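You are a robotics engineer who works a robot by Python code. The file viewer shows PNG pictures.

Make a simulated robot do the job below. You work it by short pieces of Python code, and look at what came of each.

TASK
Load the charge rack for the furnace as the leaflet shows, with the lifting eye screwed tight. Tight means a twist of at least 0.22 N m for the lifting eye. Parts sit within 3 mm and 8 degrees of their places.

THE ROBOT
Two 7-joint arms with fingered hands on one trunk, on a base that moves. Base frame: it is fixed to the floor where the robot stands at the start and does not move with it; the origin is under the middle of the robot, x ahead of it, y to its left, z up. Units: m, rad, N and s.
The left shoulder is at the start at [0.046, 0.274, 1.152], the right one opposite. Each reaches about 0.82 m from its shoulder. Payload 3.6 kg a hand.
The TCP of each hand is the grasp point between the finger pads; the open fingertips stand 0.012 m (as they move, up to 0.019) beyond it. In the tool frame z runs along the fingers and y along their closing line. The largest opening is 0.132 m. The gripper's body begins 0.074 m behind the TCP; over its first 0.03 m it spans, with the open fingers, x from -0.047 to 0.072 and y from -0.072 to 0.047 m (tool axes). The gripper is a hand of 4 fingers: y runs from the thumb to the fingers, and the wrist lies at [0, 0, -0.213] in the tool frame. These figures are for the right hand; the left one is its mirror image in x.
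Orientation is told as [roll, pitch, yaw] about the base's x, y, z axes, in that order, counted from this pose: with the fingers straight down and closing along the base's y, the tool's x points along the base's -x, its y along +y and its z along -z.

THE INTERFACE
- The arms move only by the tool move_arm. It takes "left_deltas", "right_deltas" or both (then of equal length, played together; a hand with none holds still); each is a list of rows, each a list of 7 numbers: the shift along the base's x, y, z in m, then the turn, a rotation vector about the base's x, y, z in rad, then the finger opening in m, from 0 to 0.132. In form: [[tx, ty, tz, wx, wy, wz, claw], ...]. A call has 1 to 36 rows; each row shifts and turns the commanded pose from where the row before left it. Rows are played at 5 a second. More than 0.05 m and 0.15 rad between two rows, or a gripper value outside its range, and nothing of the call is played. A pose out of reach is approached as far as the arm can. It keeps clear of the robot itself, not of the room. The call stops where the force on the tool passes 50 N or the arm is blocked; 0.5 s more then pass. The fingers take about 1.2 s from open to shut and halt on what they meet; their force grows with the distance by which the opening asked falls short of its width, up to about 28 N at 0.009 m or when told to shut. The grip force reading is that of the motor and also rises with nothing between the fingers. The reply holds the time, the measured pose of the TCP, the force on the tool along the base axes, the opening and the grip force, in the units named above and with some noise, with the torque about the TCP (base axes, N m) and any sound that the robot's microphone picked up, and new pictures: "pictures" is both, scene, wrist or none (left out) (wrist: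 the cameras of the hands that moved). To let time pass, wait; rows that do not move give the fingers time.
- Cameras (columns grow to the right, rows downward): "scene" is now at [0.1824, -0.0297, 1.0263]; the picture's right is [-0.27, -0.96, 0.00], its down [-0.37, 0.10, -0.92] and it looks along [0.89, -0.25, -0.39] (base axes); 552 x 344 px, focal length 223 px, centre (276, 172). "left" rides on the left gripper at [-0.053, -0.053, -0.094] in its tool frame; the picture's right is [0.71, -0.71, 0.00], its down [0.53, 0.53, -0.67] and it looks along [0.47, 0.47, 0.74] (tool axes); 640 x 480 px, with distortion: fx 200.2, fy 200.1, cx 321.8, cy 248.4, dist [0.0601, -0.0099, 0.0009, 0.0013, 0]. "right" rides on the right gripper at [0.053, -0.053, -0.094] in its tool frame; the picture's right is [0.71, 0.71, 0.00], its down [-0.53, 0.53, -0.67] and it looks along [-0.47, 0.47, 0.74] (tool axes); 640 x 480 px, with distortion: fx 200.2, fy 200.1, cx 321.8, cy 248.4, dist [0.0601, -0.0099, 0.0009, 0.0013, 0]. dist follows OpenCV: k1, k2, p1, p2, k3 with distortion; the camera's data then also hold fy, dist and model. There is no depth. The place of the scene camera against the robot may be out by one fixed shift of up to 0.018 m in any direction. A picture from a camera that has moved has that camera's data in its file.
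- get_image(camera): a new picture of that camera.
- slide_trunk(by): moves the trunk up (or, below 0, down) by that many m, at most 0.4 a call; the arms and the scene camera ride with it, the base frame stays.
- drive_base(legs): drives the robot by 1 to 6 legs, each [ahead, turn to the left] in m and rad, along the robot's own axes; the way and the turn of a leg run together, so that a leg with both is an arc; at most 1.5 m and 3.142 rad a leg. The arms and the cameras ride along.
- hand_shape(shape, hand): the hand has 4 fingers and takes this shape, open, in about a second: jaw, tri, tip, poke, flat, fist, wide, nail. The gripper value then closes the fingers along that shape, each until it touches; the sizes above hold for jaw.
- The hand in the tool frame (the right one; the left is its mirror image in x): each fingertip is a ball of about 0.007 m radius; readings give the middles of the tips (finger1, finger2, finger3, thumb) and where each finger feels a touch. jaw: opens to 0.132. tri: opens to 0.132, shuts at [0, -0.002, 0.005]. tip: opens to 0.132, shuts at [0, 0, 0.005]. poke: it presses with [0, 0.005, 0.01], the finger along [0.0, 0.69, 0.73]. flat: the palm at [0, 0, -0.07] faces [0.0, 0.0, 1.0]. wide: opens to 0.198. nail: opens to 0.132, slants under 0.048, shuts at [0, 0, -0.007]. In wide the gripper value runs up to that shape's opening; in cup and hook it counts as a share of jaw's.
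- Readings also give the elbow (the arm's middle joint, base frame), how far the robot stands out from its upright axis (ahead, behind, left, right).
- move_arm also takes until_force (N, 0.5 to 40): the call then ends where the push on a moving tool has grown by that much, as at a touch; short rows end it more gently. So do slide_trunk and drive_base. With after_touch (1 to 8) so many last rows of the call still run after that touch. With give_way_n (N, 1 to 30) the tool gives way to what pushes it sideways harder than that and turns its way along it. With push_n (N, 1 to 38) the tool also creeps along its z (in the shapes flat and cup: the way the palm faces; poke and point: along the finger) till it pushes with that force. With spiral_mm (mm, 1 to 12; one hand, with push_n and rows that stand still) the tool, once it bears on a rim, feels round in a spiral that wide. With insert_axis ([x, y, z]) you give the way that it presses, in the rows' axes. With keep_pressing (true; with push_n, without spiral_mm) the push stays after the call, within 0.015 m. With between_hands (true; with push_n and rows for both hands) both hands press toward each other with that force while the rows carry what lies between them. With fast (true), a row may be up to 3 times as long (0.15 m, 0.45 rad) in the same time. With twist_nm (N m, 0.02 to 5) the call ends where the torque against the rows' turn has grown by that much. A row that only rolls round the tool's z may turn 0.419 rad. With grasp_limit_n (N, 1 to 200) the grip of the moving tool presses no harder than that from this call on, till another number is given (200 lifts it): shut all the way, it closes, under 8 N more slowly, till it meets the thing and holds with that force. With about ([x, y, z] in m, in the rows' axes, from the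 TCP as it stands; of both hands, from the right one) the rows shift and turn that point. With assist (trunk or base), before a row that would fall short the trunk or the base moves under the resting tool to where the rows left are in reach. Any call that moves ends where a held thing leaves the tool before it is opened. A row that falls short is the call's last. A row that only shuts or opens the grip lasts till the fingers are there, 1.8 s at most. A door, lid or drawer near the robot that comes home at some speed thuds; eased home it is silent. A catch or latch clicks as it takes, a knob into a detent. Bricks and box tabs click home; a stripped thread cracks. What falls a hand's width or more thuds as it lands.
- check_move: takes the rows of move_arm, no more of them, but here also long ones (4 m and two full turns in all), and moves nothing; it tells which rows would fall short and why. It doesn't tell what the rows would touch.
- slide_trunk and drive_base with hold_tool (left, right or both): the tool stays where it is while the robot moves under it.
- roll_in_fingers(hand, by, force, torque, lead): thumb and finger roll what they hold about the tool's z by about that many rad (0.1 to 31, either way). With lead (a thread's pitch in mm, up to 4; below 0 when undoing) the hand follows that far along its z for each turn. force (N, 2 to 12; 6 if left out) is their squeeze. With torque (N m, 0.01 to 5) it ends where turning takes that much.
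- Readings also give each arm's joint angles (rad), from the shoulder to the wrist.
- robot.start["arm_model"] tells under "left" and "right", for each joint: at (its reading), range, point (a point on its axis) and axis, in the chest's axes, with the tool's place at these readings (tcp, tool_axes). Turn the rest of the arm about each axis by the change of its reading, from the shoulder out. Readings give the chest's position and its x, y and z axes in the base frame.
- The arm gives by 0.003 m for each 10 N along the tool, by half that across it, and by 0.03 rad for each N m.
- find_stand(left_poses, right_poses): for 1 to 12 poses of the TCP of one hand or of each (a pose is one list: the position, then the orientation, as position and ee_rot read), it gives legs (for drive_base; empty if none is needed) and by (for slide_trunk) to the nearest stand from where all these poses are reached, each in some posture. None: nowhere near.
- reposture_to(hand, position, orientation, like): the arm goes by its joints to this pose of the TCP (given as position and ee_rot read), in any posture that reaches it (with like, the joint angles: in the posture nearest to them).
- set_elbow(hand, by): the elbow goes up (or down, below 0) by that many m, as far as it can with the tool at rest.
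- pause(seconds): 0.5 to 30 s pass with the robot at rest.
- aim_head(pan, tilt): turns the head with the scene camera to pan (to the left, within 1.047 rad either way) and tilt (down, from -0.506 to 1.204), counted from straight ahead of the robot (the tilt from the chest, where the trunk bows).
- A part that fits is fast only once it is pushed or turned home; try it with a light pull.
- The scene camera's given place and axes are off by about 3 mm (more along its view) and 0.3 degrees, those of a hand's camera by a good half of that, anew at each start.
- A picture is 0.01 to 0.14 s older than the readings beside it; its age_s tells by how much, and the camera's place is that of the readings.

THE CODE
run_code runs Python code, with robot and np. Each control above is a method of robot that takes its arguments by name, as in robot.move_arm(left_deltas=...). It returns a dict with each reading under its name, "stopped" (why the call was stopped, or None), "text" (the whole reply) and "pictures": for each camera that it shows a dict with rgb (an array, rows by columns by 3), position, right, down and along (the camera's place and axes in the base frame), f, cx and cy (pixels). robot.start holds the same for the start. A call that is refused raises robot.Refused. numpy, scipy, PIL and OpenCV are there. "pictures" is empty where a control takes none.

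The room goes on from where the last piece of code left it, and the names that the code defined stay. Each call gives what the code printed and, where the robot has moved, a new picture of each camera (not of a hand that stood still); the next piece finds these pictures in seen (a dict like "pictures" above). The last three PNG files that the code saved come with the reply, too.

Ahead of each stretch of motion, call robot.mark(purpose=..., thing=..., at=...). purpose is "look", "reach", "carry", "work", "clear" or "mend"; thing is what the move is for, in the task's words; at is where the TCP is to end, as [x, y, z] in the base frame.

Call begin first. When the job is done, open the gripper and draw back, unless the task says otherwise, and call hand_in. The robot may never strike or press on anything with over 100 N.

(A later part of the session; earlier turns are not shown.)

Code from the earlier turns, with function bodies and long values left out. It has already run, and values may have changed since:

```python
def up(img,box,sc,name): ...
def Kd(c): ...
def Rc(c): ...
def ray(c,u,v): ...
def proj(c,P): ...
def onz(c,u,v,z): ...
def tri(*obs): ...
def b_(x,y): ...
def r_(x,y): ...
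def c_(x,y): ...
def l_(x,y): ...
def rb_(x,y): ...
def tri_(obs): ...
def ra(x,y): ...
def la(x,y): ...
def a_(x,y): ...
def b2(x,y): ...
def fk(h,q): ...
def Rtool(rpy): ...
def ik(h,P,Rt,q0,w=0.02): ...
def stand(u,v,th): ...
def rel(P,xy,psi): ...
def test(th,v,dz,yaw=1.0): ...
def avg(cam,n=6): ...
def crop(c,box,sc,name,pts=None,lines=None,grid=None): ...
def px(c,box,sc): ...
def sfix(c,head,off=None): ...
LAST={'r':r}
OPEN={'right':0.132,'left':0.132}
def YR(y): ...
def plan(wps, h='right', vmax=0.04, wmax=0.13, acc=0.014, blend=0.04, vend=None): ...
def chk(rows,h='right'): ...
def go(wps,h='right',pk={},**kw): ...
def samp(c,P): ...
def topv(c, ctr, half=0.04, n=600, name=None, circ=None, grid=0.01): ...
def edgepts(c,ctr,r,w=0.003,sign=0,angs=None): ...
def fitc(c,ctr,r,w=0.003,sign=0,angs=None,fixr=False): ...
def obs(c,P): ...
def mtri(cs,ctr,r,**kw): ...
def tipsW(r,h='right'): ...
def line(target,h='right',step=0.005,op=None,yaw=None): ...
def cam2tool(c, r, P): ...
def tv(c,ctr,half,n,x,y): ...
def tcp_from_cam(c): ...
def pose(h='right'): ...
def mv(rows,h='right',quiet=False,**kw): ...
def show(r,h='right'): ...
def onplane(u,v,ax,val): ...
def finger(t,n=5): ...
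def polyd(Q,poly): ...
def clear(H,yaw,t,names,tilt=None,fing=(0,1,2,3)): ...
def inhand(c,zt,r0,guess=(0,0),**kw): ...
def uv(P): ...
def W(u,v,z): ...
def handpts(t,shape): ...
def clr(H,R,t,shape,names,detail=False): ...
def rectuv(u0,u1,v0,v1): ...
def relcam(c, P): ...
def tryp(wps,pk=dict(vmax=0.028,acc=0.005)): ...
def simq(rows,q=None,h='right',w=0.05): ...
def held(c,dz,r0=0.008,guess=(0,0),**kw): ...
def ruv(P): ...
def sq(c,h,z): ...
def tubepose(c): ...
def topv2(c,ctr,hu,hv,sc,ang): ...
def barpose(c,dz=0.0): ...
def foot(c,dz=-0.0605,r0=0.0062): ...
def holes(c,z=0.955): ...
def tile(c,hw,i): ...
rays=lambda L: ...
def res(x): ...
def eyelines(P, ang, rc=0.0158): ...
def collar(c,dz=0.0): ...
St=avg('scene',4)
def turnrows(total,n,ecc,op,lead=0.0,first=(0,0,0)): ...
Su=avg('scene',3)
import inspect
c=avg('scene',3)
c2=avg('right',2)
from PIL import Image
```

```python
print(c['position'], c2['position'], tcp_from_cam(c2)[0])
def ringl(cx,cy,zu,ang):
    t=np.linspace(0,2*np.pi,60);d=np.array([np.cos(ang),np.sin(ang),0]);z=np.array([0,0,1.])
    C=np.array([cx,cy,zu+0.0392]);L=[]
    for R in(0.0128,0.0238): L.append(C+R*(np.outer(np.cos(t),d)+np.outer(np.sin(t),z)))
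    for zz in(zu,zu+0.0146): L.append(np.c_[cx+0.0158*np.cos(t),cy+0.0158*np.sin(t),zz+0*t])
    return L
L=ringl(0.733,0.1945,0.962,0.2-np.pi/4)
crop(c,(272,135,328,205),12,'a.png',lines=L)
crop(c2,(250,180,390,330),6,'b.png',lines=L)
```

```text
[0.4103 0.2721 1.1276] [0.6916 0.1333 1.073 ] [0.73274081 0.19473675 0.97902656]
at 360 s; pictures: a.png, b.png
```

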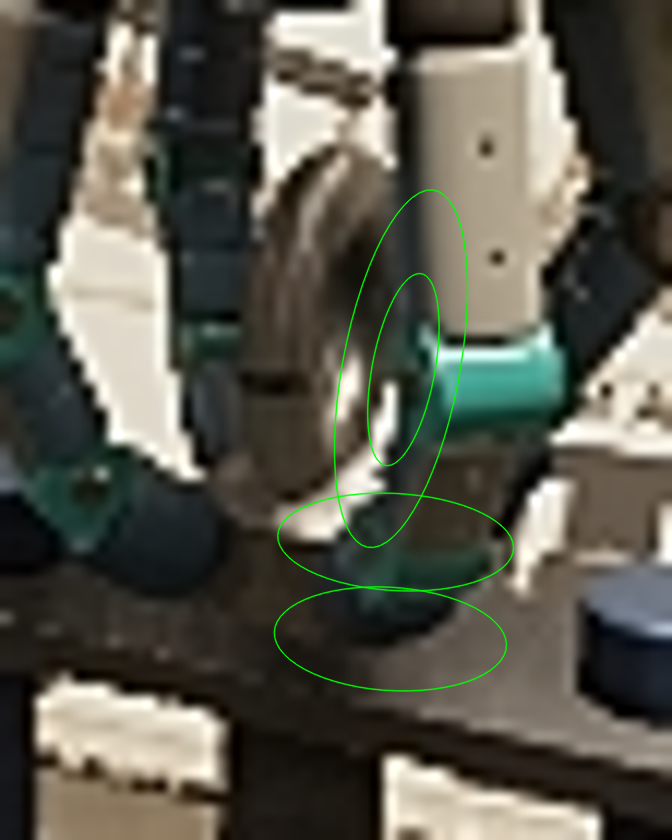

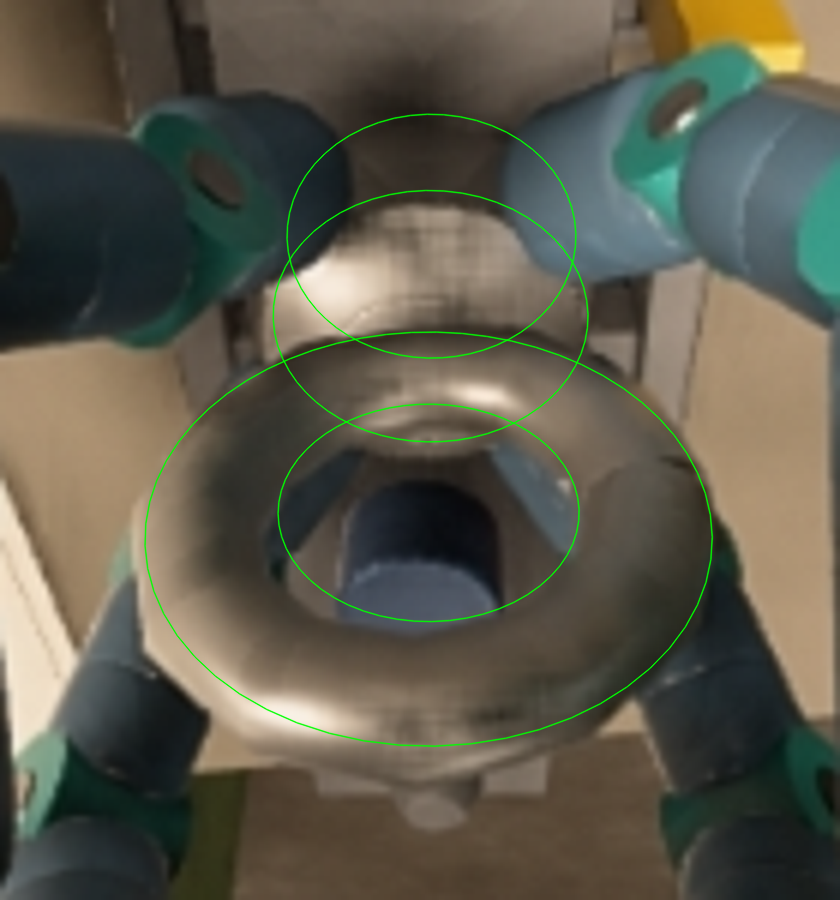

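```python
p,R=pose()
ZR=0.962+0.0392+0.0134+0.003
robot.mark(purpose='reach',thing='lifting eye',at=[0.7325,0.1942,ZR])
op=0.060
dz=ZR-p[2]
W=[0.10,0.28]+[0.4132]*10+[0.2]
W=list(np.array(W)*(1.5*np.pi)/sum(W))
Z=[0.012,0.015,dz-0.027]+[0]*10
rows=[[0,0,0,0,0,0,op]]
for i,(w,z) in enumerate(zip(W,Z)):
    dx,dy=(0.7325-p[0],0.1942-p[1]) if i==0 else (0,0)
    rows.append([float(dx),float(dy),float(z),0,0,float(w),op])
try:
    print(robot.check_move(right_deltas=rows)['text'][:600])
except robot.Refused as e: print('ref',e)
print(np.round(rows,4))
```

```text
every row is in reach
right fingertips at the last pose, as now bent (base frame): [[0.729, 0.213, 1.014], [0.751, 0.198, 1.014], [0.736, 0.175, 1.014], [0.713, 0.19, 1.014]]
[[ 0.000e+00  0.000e+00  0.000e+00  0.000e+00  0.000e+00  0.000e+00
   6.000e-02]
 [ 3.000e-04 -9.000e-04  1.200e-02  0.000e+00  0.000e+00  1.000e-01
   6.000e-02]
 [ 0.000e+00  0.000e+00  1.500e-02  0.000e+00  0.000e+00  2.800e-01
   6.000e-02]
 [ 0.000e+00  0.000e+00  1.150e-02  0.000e+00  0.000e+00  4.132e-01
   6.000e-02]
 [ 0.000e+00  0.000e+00  0.000e+00  0.000e+00  0.000e+00  4.132e-01
   6.000e-02]
 [ 0.000e+00  0.000e+00  0.000e+00  0.000e+00  0.000e+00  4.132e-01
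   6.000e-02]
 [ 0.000e+00  0.000e+00  0.000e+00  0.000e+00  0.000e+00  4.132e-01
   6.000e-02]
 [ 0.000e+00  0.000e+00  0.000e+00  0.000e+00  0.000e+00  4.132e-01
   6.000e-02]
 [ 0.000e+00  0.000e+00  0.000e+00  0.000e+00  0.000e+00  4.132e-01
   6.000e-02]
 [ 0.000e+00  0.000e+00  0.000e+00  0.000e+00  0.000e+00  4.132e-01
   6.000e-02]
 [ 0.000e+00  0.000e+00  0.000e+00  0.000e+00  0.000e+00  4.132e-01
   6.000e-02]
 [ 0.000e+00  0.000e+00  0.000e+00  0.000e+00  0.000e+00  4.132e-01
   6.000e-02]
 [ 0.000e+00  0.000e+00  0.000e+00  0.000e+00  0.000e+00  4.132e-01
   6.000e-02]
 [ 0.000e+00  0.000e+00  0.000e+00  0.000e+00  0.000e+00  2.000e-01
   6.000e-02]]
at 360 s; pictures: scene
```

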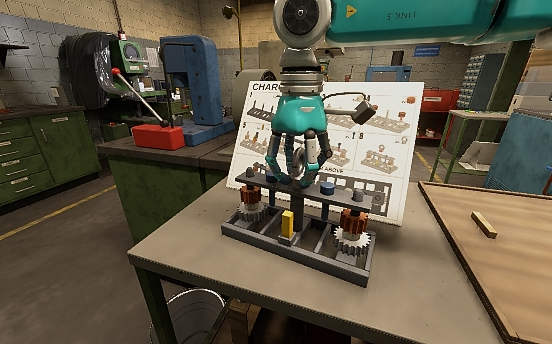

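```python
try:
    r=mv(rows)
except robot.Refused as e:
    print('ref',e)
    W=[0.10,0.148,0.148];rem=1.5*np.pi-sum(W);W+= [(rem-0.2)/10]*10+[0.2]
    Z=[0.012,0.015,dz-0.027]+[0]*11
    rows=[[0,0,0,0,0,0,op]]
    for i,(w,z) in enumerate(zip(W,Z)):
        dx,dy=(0.7325-p[0],0.1942-p[1]) if i==0 else (0,0)
        rows.append([float(dx),float(dy),float(z),0,0,float(w),op])
    r=mv(rows)
c2=avg('right',2)
L=ringl(0.7326,0.194,0.962,0.2-np.pi/4)
crop(c2,(240,120,400,300),5,'b.png',lines=L)
c=avg('scene',3)
crop(c,(262,115,338,215),9,'a.png')
```

```text
ref row 3 steps farther than a row can; nothing moved
t 364.2 stop  | p [0.7318, 0.1942, 1.0163] rot [-0.009, 0.001, -1.367] F [-0.4, -0.2, 0.5] T [0.0, -0.03, 0.02] gap 0.0588 gf 0.0
   tips [[0.035, 0.0, 0.0053], [0.0008, 0.0356, 0.005], [-0.0364, -0.0003, 0.005], [-0.0002, -0.0359, 0.0046]] q [1.389, 0.785, -1.215, 1.611, -1.587, 1.58, -2.07]
   cmd [0.7325 0.1942 1.0176] meas-cmd mm [-0.   0.7 -0.8]
at 364 s; pictures: scene, right, b.png, a.png
```

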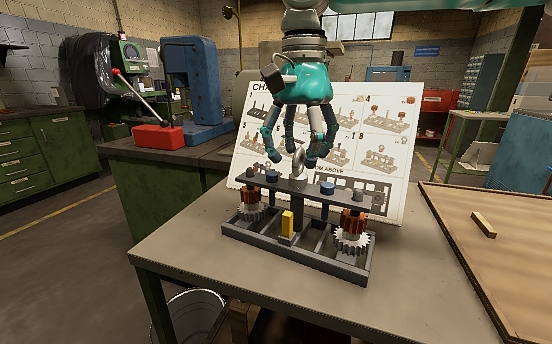

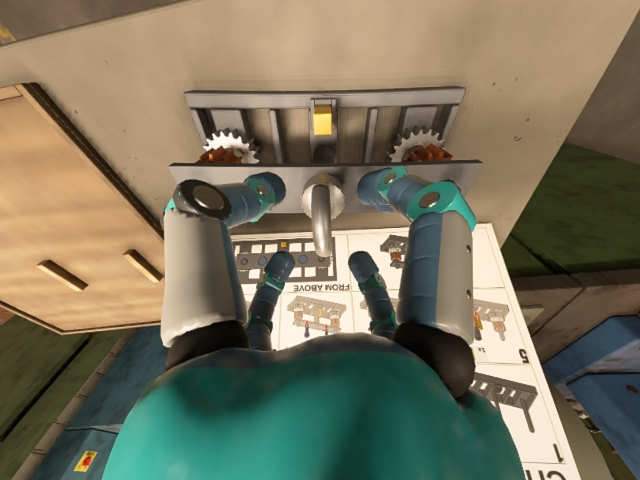

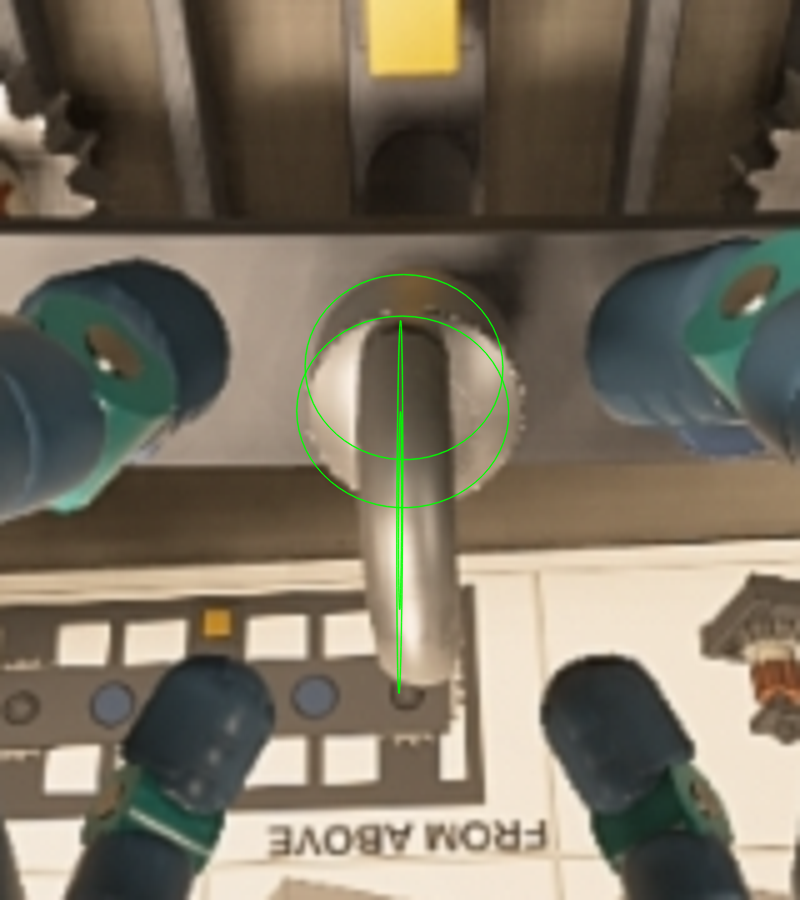

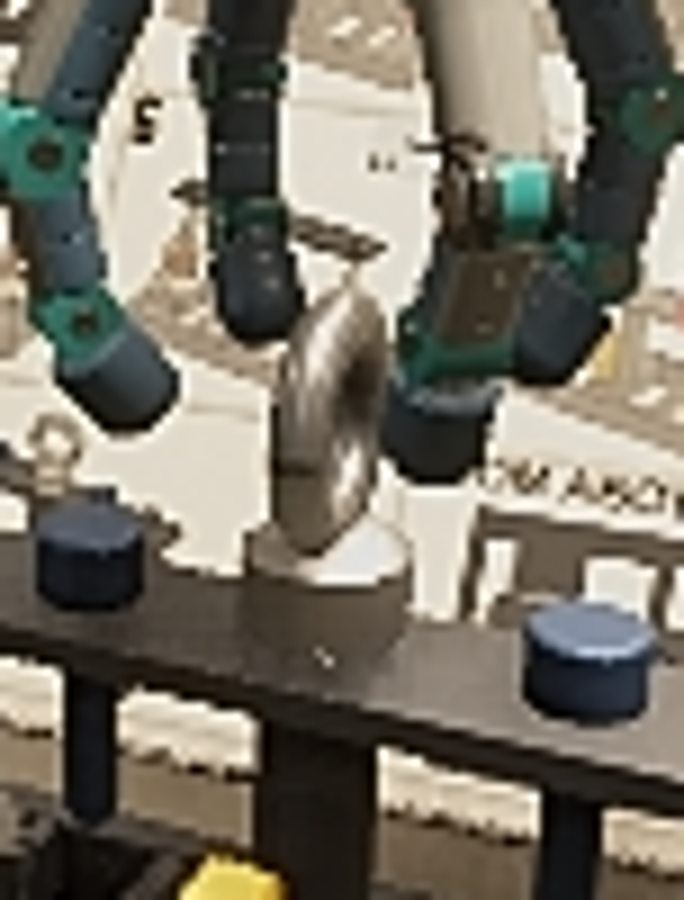

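```python
robot.mark(purpose='work',thing='lifting eye',at=[0.7325,0.1942,1.0163])
r=mv([[0,0,0,0,0,0,0.0]],grasp_limit_n=22,pictures='none')
tips=np.array(r['right_fingertips']);rad=np.hypot(tips[:,0],tips[:,1]);print(rad)
def stroke(total=1.5*np.pi,op=0.0,lead=0.00175,wmax=0.41,sgn=-1):
    n=int(np.ceil((total-0.28)/wmax));d=sgn*lead*total/(2*np.pi) if sgn<0 else 0
    return [[0,0,d/2,0,0,sgn*0.14,op]]+[[0,0,0,0,0,sgn*(total-0.28)/n,op]]*n+[[0,0,d/2,0,0,sgn*0.14,op]]
if rad.min()>0.012 and rad.max()<0.024:
    r=mv(stroke(),twist_nm=0.15)
    c=avg('scene',3);crop(c,(262,115,338,215),9,'a.png')
    c2=avg('right',2);crop(c2,(240,120,400,300),5,'b.png')
```

```text
t 366.3 stop  | p [0.7314, 0.1943, 1.0164] rot [-0.004, -0.001, -1.365] F [0.05, 0.01, 0.01] T [0.0, 0.0, 0.01] gap 0.016 gf 0.1
   tips [[0.0109, 0.0007, 0.006], [0.0002, 0.0164, 0.007], [-0.013, -0.0009, 0.006], [0.0005, -0.0171, 0.0061]] q [1.391, 0.784, -1.215, 1.613, -1.592, 1.578, -2.068]
   right_touch : [[0.01, -0.0053, 0.0027], [-0.0056, 0.0138, 0.0044], [-0.0109, 0.0047, 0.0037], [0.005, -0.0149, 0.0043]]
   cmd [0.7325 0.1942 1.0176] meas-cmd mm [-1.1  0.1 -1.2]
[0.01092245 0.01640122 0.01303112 0.01710731]
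at 366 s; pictures: scene, right
```

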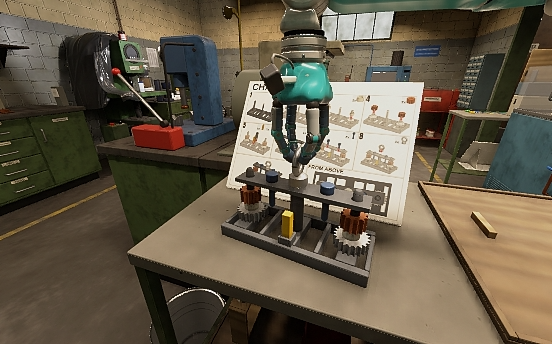

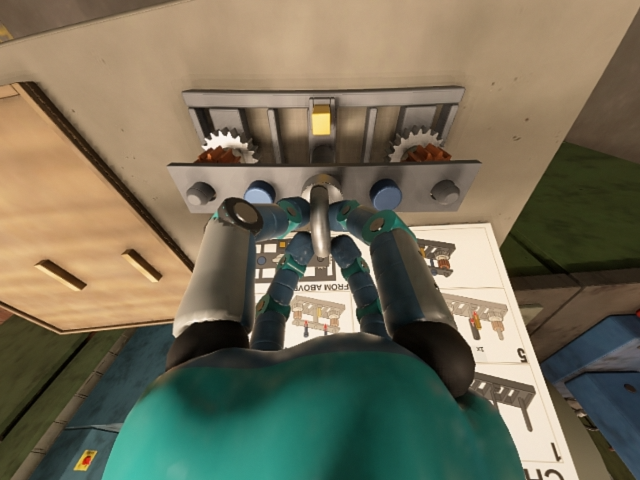

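```python
r=robot.get_image(camera='right')
print({k:v for k,v in r.items() if k.startswith('right') or k=='clock'})
c=avg('scene',3);crop(c,(262,115,338,215),9,'a.png')
c2=avg('right',2);crop(c2,(260,160,380,300),7,'b.png')
```

```text
{}
at 366 s; pictures: a.png, b.png
```

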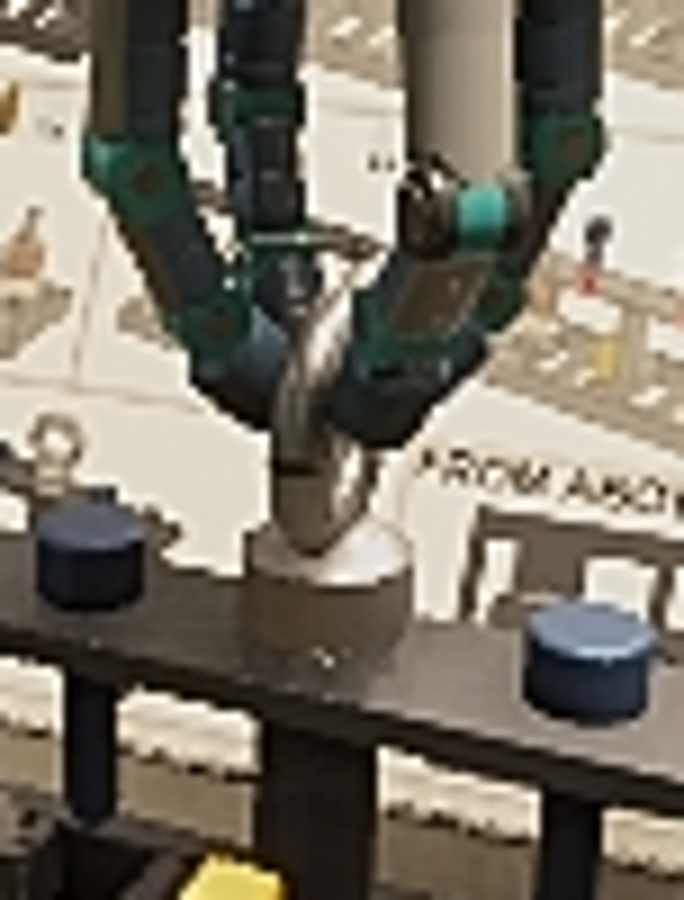

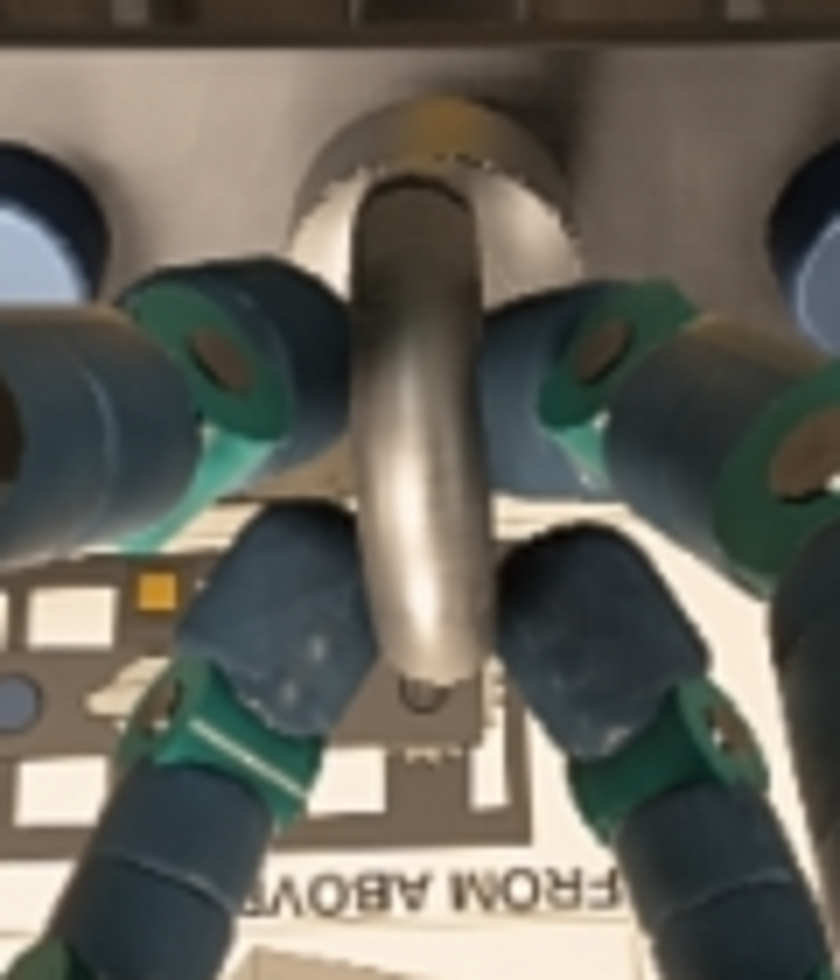

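```python
r=mv(stroke(),twist_nm=0.15)
c=avg('scene',3);crop(c,(262,115,338,215),9,'a.png')
c2=avg('right',2);crop(c2,(260,160,380,300),7,'b.png')
```

```text
t 369.3 stop  | p [0.7321, 0.1956, 1.0107] rot [-0.004, 0.005, 0.204] F [-1.5, 2.2, -10.7] T [-0.03, 0.01, 0.03] gap 0.0138 gf 21.5
   tips [[0.0035, -0.0002, 0.0034], [0.0003, 0.008, 0.0021], [-0.0043, -0.0007, 0.0008], [0.0003, -0.009, 0.0015]] q [1.34, 0.766, -1.173, 1.616, -1.639, 1.6, 2.646]
   right_touch : [[0.0051, -0.0015, -0.0005], [-0.0008, 0.0074, 0.0003], [-0.0052, 0.0008, -0.0005], [0.0021, -0.0085, -0.0012]]
   cmd [0.7325 0.1942 1.0163] meas-cmd mm [-0.5  0.9 -5.7]
at 369 s; pictures: scene, right, a.png, b.png
```

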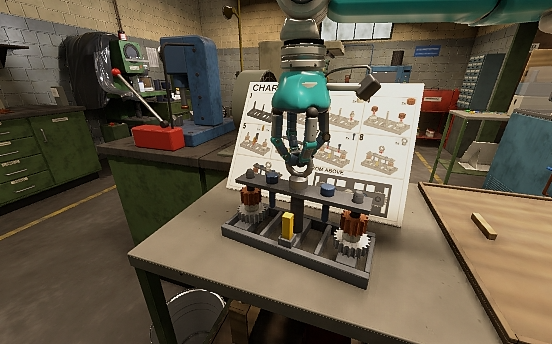

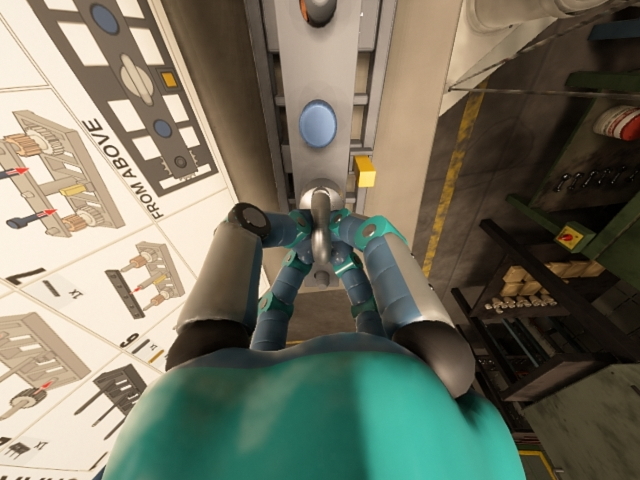

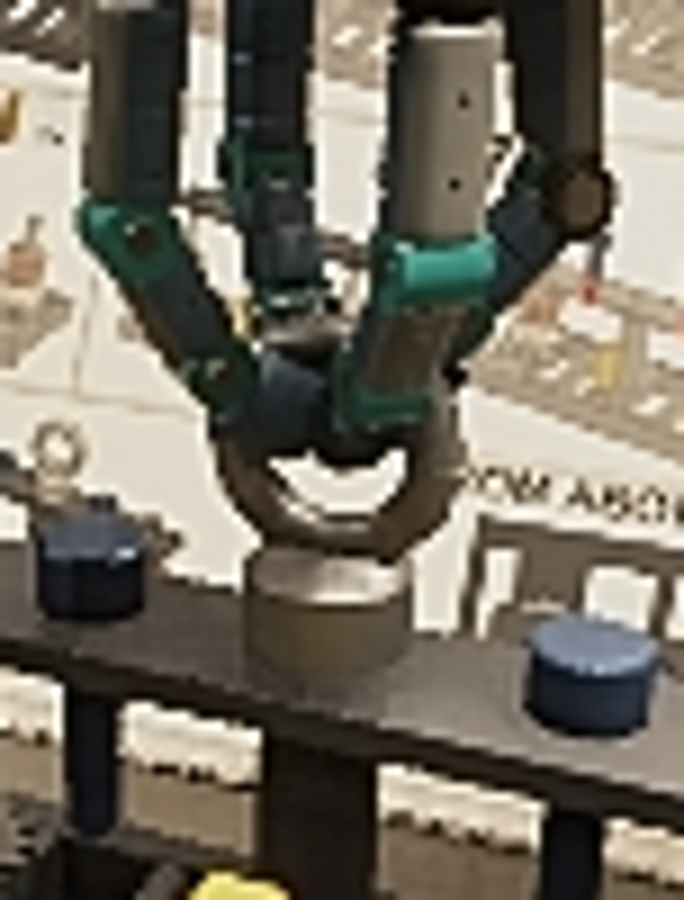

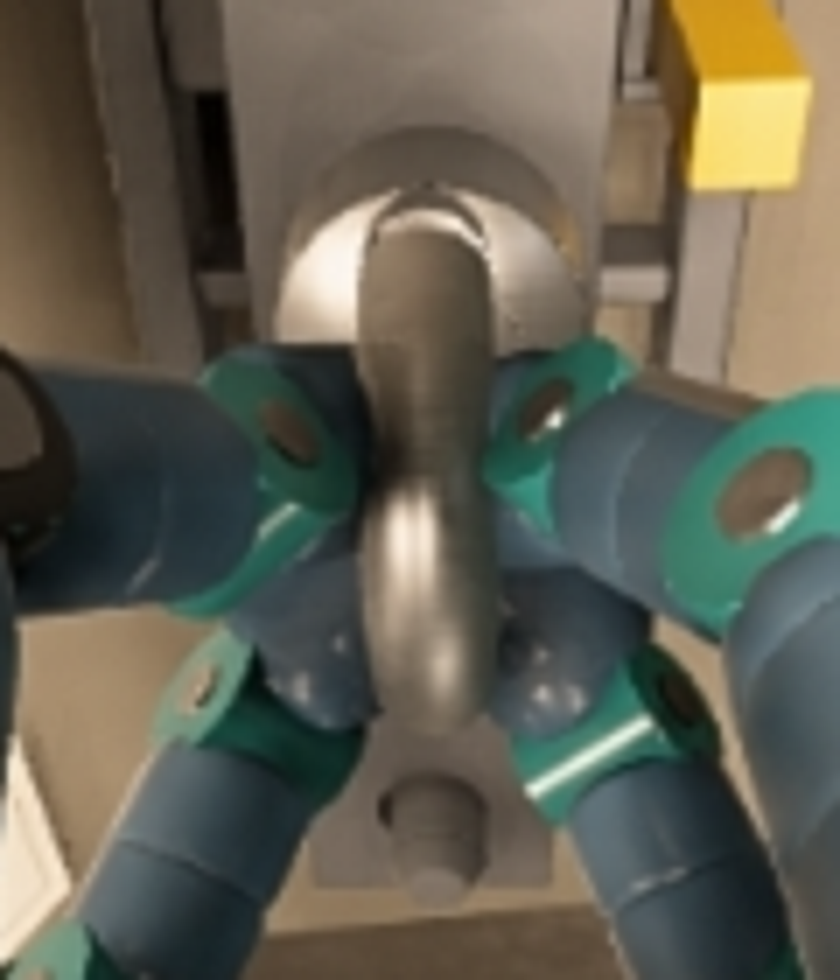

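```python
robot.mark(purpose='reach',thing='lifting eye',at=[0.7328,0.1943,1.0192])
def back(dxyz=(0,0,0),op=0.056,total=1.5*np.pi):
    n=int(np.ceil((total-0.34)/0.41))
    return [[0,0,0,0,0,0,op],[*map(float,dxyz),0,0,0.14,op]]+[[0,0,0,0,0,(total-0.34)/n,op]]*n+[[0,0,0,0,0,0.2,op]]
p,R=pose()
r=mv(back(np.array([0.7328,0.1943,1.0192])-p))
c=avg('scene',6);crop(c,(262,150,338,205),12,'a.png');SC=[c]
c2=avg('right',3);crop(c2,(260,140,380,280),7,'b.png');HC=[c2]
```

```text
t 373.6 stop  | p [0.734, 0.1952, 1.0181] rot [-0.004, -0.005, -1.362] F [-0.3, 0.5, -0.3] T [0.0, -0.03, 0.01] gap 0.0572 gf 0.1
   tips [[0.0343, 0.0, 0.0054], [0.0005, 0.0359, 0.0053], [-0.0348, -0.0006, 0.005], [-0.0002, -0.0352, 0.0051]] q [1.388, 0.784, -1.218, 1.611, -1.595, 1.576, -2.075]
   cmd [0.7328 0.1943 1.0192] meas-cmd mm [ 0.8  0.7 -1.2]
at 374 s; pictures: scene, right, a.png, b.png
```

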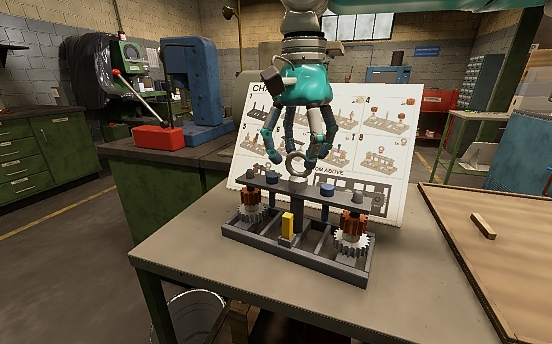

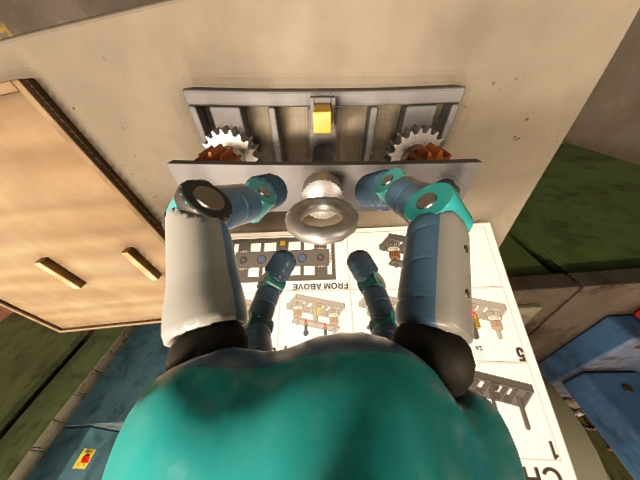

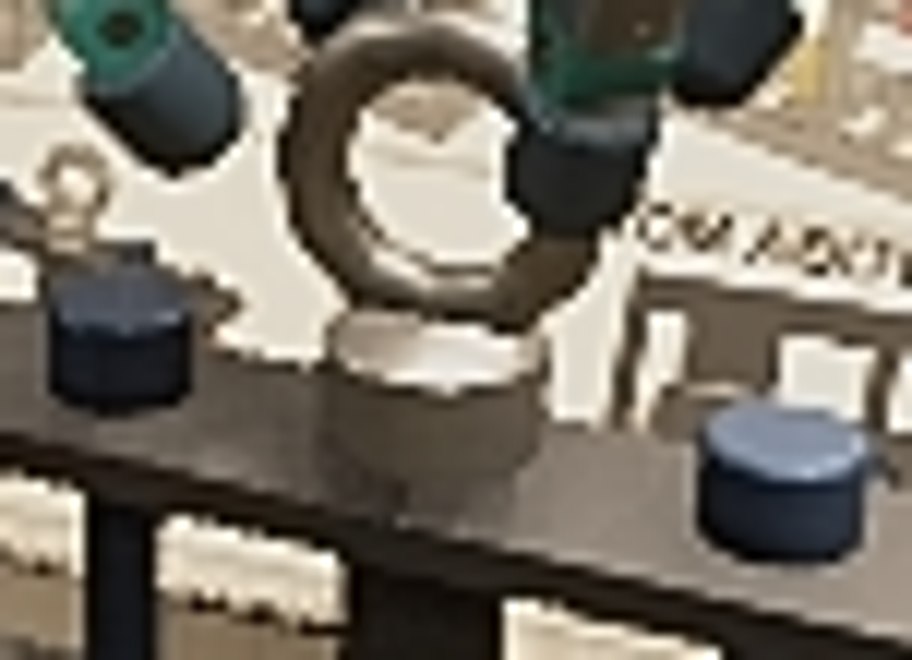

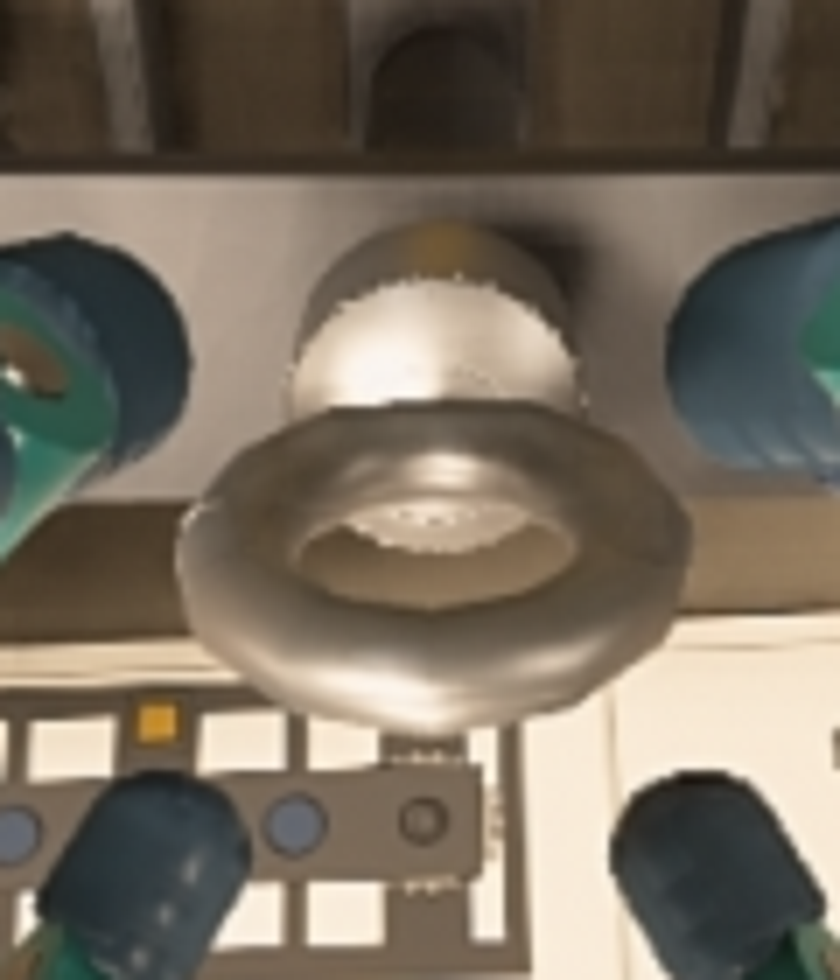

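```python
robot.mark(purpose='work',thing='lifting eye',at=[0.7328,0.1943,1.0179])
G=0.014
r=mv([[0,0,0,0,0,0,G]],pictures='none')
r=mv(stroke(op=G),twist_nm=0.15)
c=avg('scene',4);crop(c,(262,150,338,205),12,'a.png');SC.append(c)
c2=avg('right',2);crop(c2,(260,160,380,300),7,'b.png')
```

```text
t 374.9 stop  | p [0.732, 0.195, 1.0165] rot [-0.007, -0.003, -1.363] F [-0.44, 0.23, 0.29] T [-0.01, 0.03, 0.08] gap 0.0226 gf 21.4
   tips [[0.0142, 0.0, 0.0029], [0.0002, 0.0121, 0.0029], [-0.0128, -0.0007, 0.0018], [0.0003, -0.0131, 0.0028]] q [1.388, 0.782, -1.218, 1.611, -1.595, 1.576, -2.072]
   right_touch : [[0.0122, 0.0034, 0.0037], [0.0032, 0.0088, 0.0023], [-0.0113, -0.0033, 0.0016], [-0.0033, -0.0111, 0.0019]]
   cmd [0.7328 0.1943 1.0192] meas-cmd mm [-0.8  0.7 -2.7]
t 378.0 stop  | p [0.7321, 0.1949, 1.0152] rot [-0.002, -0.001, 0.2] F [-1.2, 2.5, -1.0] T [0.01, -0.01, 0.04] gap 0.0222 gf 17.2
   tips [[0.0122, 0.0, 0.0023], [0.0003, 0.0108, 0.0021], [-0.0116, 0.0005, 0.0011], [-0.0005, -0.012, 0.0024]] q [1.335, 0.764, -1.148, 1.62, -1.648, 1.62, 2.649]
   right_touch : [[0.01, 0.0033, 0.0023], [0.0032, 0.0088, 0.0006], [-0.0106, -0.0022, 0.0007], [-0.0025, -0.0107, 0.0021]]
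   cmd [0.7328 0.1943 1.0179] meas-cmd mm [ 0.2  0.7 -3.1]
at 378 s; pictures: scene, right, a.png, b.png
```

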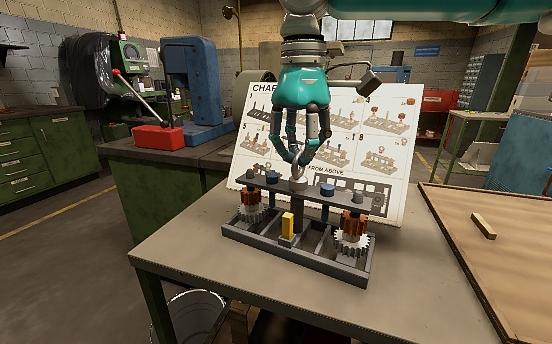

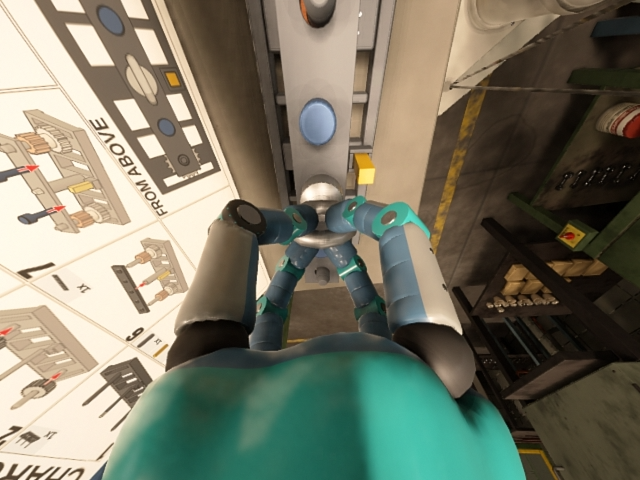

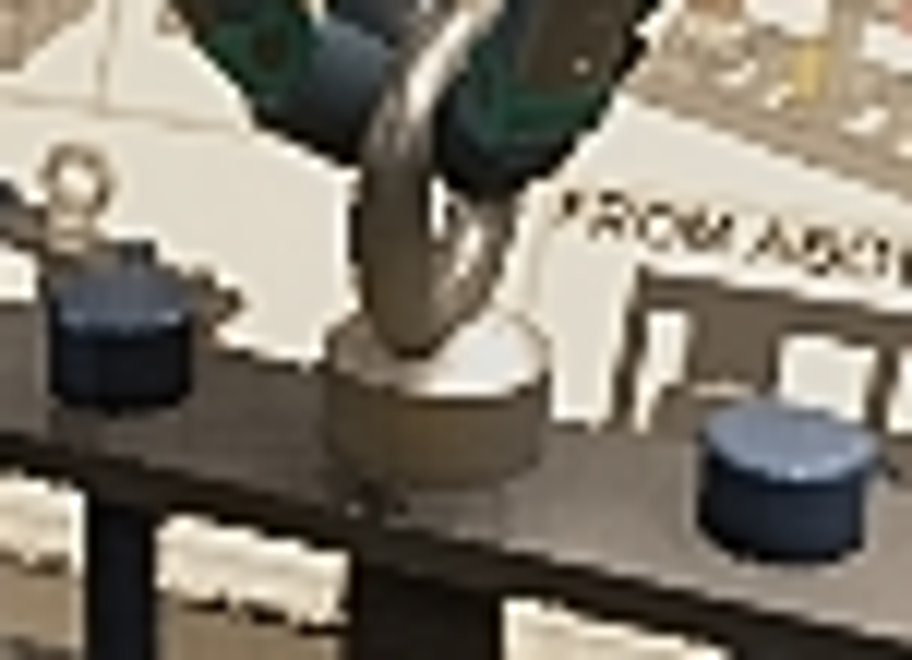

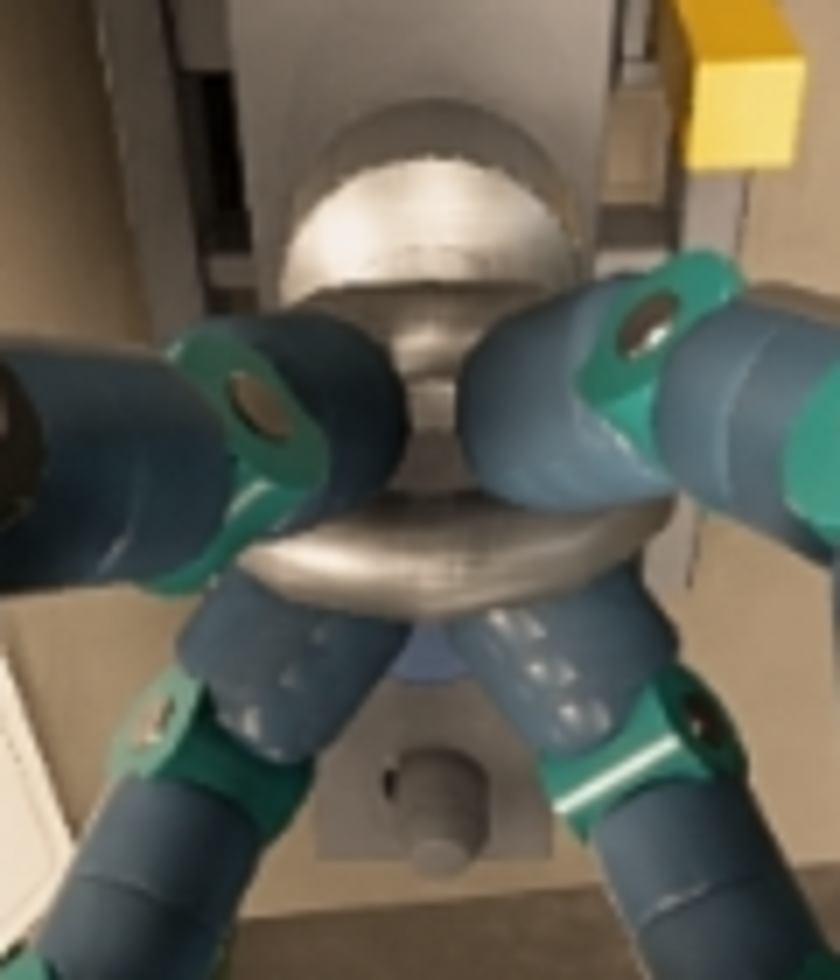

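```python
robot.mark(purpose='reach',thing='lifting eye',at=[0.7328,0.1943,1.0184])
r=mv(back((0,0,0.0005)),pictures='none')
robot.mark(purpose='work',thing='lifting eye',at=[0.7328,0.1943,1.0171])
r=mv([[0,0,0,0,0,0,G]],pictures='none')
W=[0.38]*7+[0.3]*3+[0.22]*4;W=list(np.array(W)*(1.5*np.pi-0.28)/sum(W))
rows=[[0,0,-0.00065,0,0,-0.14,G]]+[[0,0,0,0,0,-float(w),G] for w in W]+[[0,0,-0.00065,0,0,-0.14,G]]
r=mv(rows,twist_nm=0.13)
c=avg('scene',4);crop(c,(262,150,338,205),12,'a.png');SC.append(c)
c2=avg('right',2);crop(c2,(260,160,380,300),7,'b.png')
```

```text
t 382.0 stop  | p [0.7319, 0.1945, 1.018] rot [-0.008, -0.003, -1.367] F [-0.3, 0.5, -0.6] T [-0.02, -0.01, 0.01] gap 0.0558 gf 0.1
   tips [[0.0352, 0.0, 0.006], [0.0004, 0.0352, 0.005], [-0.0353, 0.0001, 0.0052], [-0.0001, -0.0337, 0.0056]] q [1.382, 0.778, -1.211, 1.607, -1.597, 1.581, -2.07]
   cmd [0.7328 0.1943 1.0184] meas-cmd mm [-0.9  0.2 -0.4]
t 384.2 stop  | p [0.7332, 0.194, 1.0162] rot [-0.01, -0.005, -1.37] F [0.05, 0.35, -0.55] T [0.0, 0.0, 0.03] gap 0.0176 gf 13.6
   tips [[0.0119, -0.0002, 0.0044], [0.0001, 0.0132, 0.0044], [-0.0134, -0.0001, 0.0032], [-0.0005, -0.013, 0.0039]] q [1.381, 0.777, -1.213, 1.606, -1.599, 1.581, -2.066]
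   right_touch : [[0.0098, -0.0028, 0.0019], [-0.0028, 0.011, 0.002], [-0.0115, 0.0035, 0.0028], [0.0026, -0.0112, 0.003]]
   cmd [0.7328 0.1943 1.0184] meas-cmd mm [ 0.4 -0.3 -2.2]
t 387.8 stop  | p [0.7325, 0.1968, 1.0156] rot [0.001, 0.004, 0.202] F [-0.1, 3.1, -5.1] T [0.01, -0.03, 0.03] gap 0.0176 gf 11.4
   tips [[0.0119, -0.0002, 0.0044], [0.0001, 0.0132, 0.0044], [-0.0134, -0.0001, 0.0032], [-0.0005, -0.013, 0.0039]] q [1.339, 0.766, -1.161, 1.616, -1.641, 1.609, 2.649]
   right_touch : [[0.011, -0.0033, 0.0034], [-0.003, 0.0106, 0.0045], [-0.0109, 0.0024, 0.0029], [0.0029, -0.0111, 0.0039]]
   cmd [0.7328 0.1943 1.0171] meas-cmd mm [-0.4  1.6 -1.7]
at 388 s; pictures: scene, right, a.png, b.png
```

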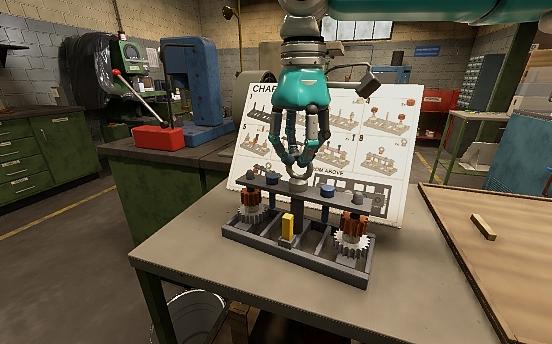

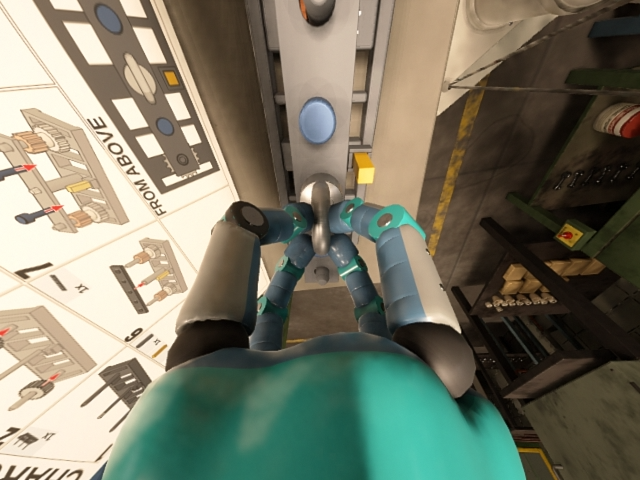

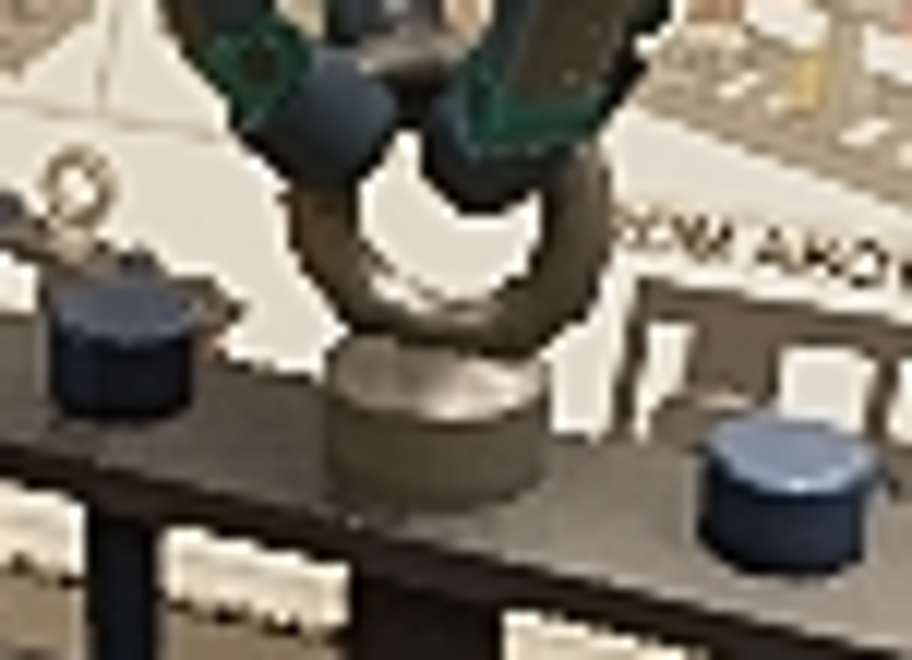

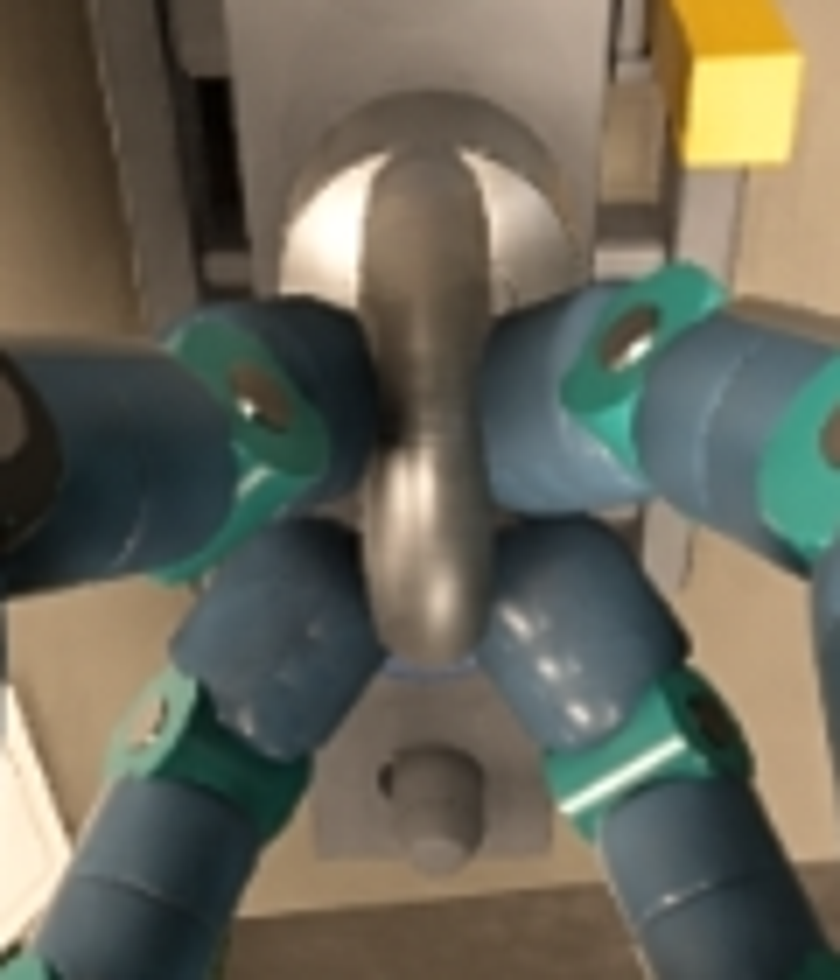

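```python
robot.mark(purpose='reach',thing='lifting eye',at=[0.7328,0.1946,1.0176])
r=mv(back((0,0.0003,0.0005)),pictures='none')
robot.mark(purpose='work',thing='lifting eye',at=[0.7328,0.1946,1.0170])
G=0.011
r=mv([[0,0,0,0,0,0,G]],pictures='none')
n=33;w=1.5*np.pi/n
rows=[[0,0,-0.00175*w/(2*np.pi),0,0,-w,G]]*n
r=mv(rows,twist_nm=0.2)
print(r['text'])
c=avg('scene',4);crop(c,(262,150,338,205),12,'a.png');SC.append(c)
c2=avg('right',2);crop(c2,(260,160,380,300),7,'b.png')
```

```text
t 392.7 stop  | p [0.7329, 0.1961, 1.0172] rot [-0.008, -0.005, -1.372] F [-0.1, 0.1, 0.3] T [0.03, 0.03, -0.02] gap 0.0573 gf 0.0
   tips [[0.035, -0.0002, 0.0049], [0.0, 0.035, 0.0049], [-0.0356, 0.0006, 0.0056], [0.0008, -0.0344, 0.0047]] q [1.384, 0.777, -1.222, 1.602, -1.599, 1.573, -2.066]
   cmd [0.7328 0.1946 1.0176] meas-cmd mm [ 0.1  1.5 -0.4]
t 394.2 stop  | p [0.7319, 0.1947, 1.014] rot [-0.009, -0.005, -1.372] F [-0.97, 0.44, 0.09] T [0.02, 0.02, 0.06] gap 0.0212 gf 19.7
   tips [[0.0141, -0.0005, 0.0033], [-0.001, 0.0121, 0.0014], [-0.0129, -0.0001, 0.0027], [0.0005, -0.0125, 0.0035]] q [1.381, 0.777, -1.222, 1.606, -1.599, 1.571, -2.066]
   right_touch : [[0.0111, 0.003, 0.0033], [0.0026, 0.0096, 0.0025], [-0.0109, -0.0027, 0.0022], [-0.003, -0.0112, 0.003]]
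   cmd [0.7328 0.1946 1.0176] meas-cmd mm [-0.9  0.1 -3.6]
t 401.3 stop  | p [0.7305, 0.195, 1.0128] rot [-0.004, -0.001, 0.2] F [-4.0, -0.9, -6.0] T [-0.01, 0.02, 0.07] gap 0.0208 gf 21.8
   tips [[0.0123, -0.0003, 0.0025], [-0.001, 0.0121, 0.0014], [-0.0115, 0.0005, 0.0019], [0.0, -0.0129, 0.0032]] q [1.325, 0.759, -1.143, 1.616, -1.658, 1.621, 2.648]
   right_touch : [[0.0108, 0.0031, 0.0031], [0.0039, 0.0095, 0.0022], [-0.0103, -0.0029, 0.0019], [-0.0029, -0.0099, 0.0018]]
   cmd [0.7328 0.1946 1.0163] meas-cmd mm [-1.5  0.5 -2.9]
clock: 401.3
left_position: [0.6721, 0.46, 1.338]
left_ee_rot: [0.001, 0.003, 0.18]
left_wrist_force: [-0.5, -1.0, 0.1]
left_torque: [-0.03, -0.02, -0.02]
left_finger_gap: 0.1319
left_grasp_force: 0.1
left_shape: jaw
left_fingertips: [[-0.0728, 0.0, 0.0045], [0.0003, 0.073, 0.0046], [0.0726, -0.0004, 0.0048], [0.0006, -0.0728, 0.0047]]
left_joint angles: [2.063, 0.649, -1.206, 1.052, -1.166, 2.0, -0.597]
left_elbow: [0.4743, 0.6247, 1.4221]
right_position: [0.7305, 0.195, 1.0128]
right_ee_rot: [-0.004, -0.001, 0.2]
right_wrist_force: [-4.0, -0.9, -6.0]
right_torque: [-0.01, 0.02, 0.07]
right_finger_gap: 0.0208
right_grasp_force: 21.8
right_shape: jaw
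right_fingertips: [[0.0123, -0.0003, 0.0025], [-0.001, 0.0121, 0.0014], [-0.0115, 0.0005, 0.0019], [0.0, -0.0129, 0.0032]]
right_touch: [[0.0108, 0.0031, 0.0031], [0.0039, 0.0095, 0.0022], [-0.0103, -0.0029, 0.0019], [-0.0029, -0.0099, 0.0018]]
right_joint angles: [1.325, 0.759, -1.143, 1.616, -1.658, 1.621, 2.648]
right_elbow: [0.621, -0.0707, 1.2161]
right joints allow a turn about the tool's z of: [0.349, -5.585]
trunk travel left (down, up): [-0.504, 0.172]
robot x, y, heading: [0.2242, 0.2719, 0.177]
stands out: [0.553, 0.256, 0.376, 0.471]
chest position: [0.2304, 0.2703, 1.2267]
chest axes: [[0.984, 0.1776, -0.0109], [-0.1776, 0.9841, 0.0002], [0.0107, 0.0018, 0.9999]]
head pan, tilt: [-0.276, 0.396]
at 401 s; pictures: scene, right, a.png, b.png
```

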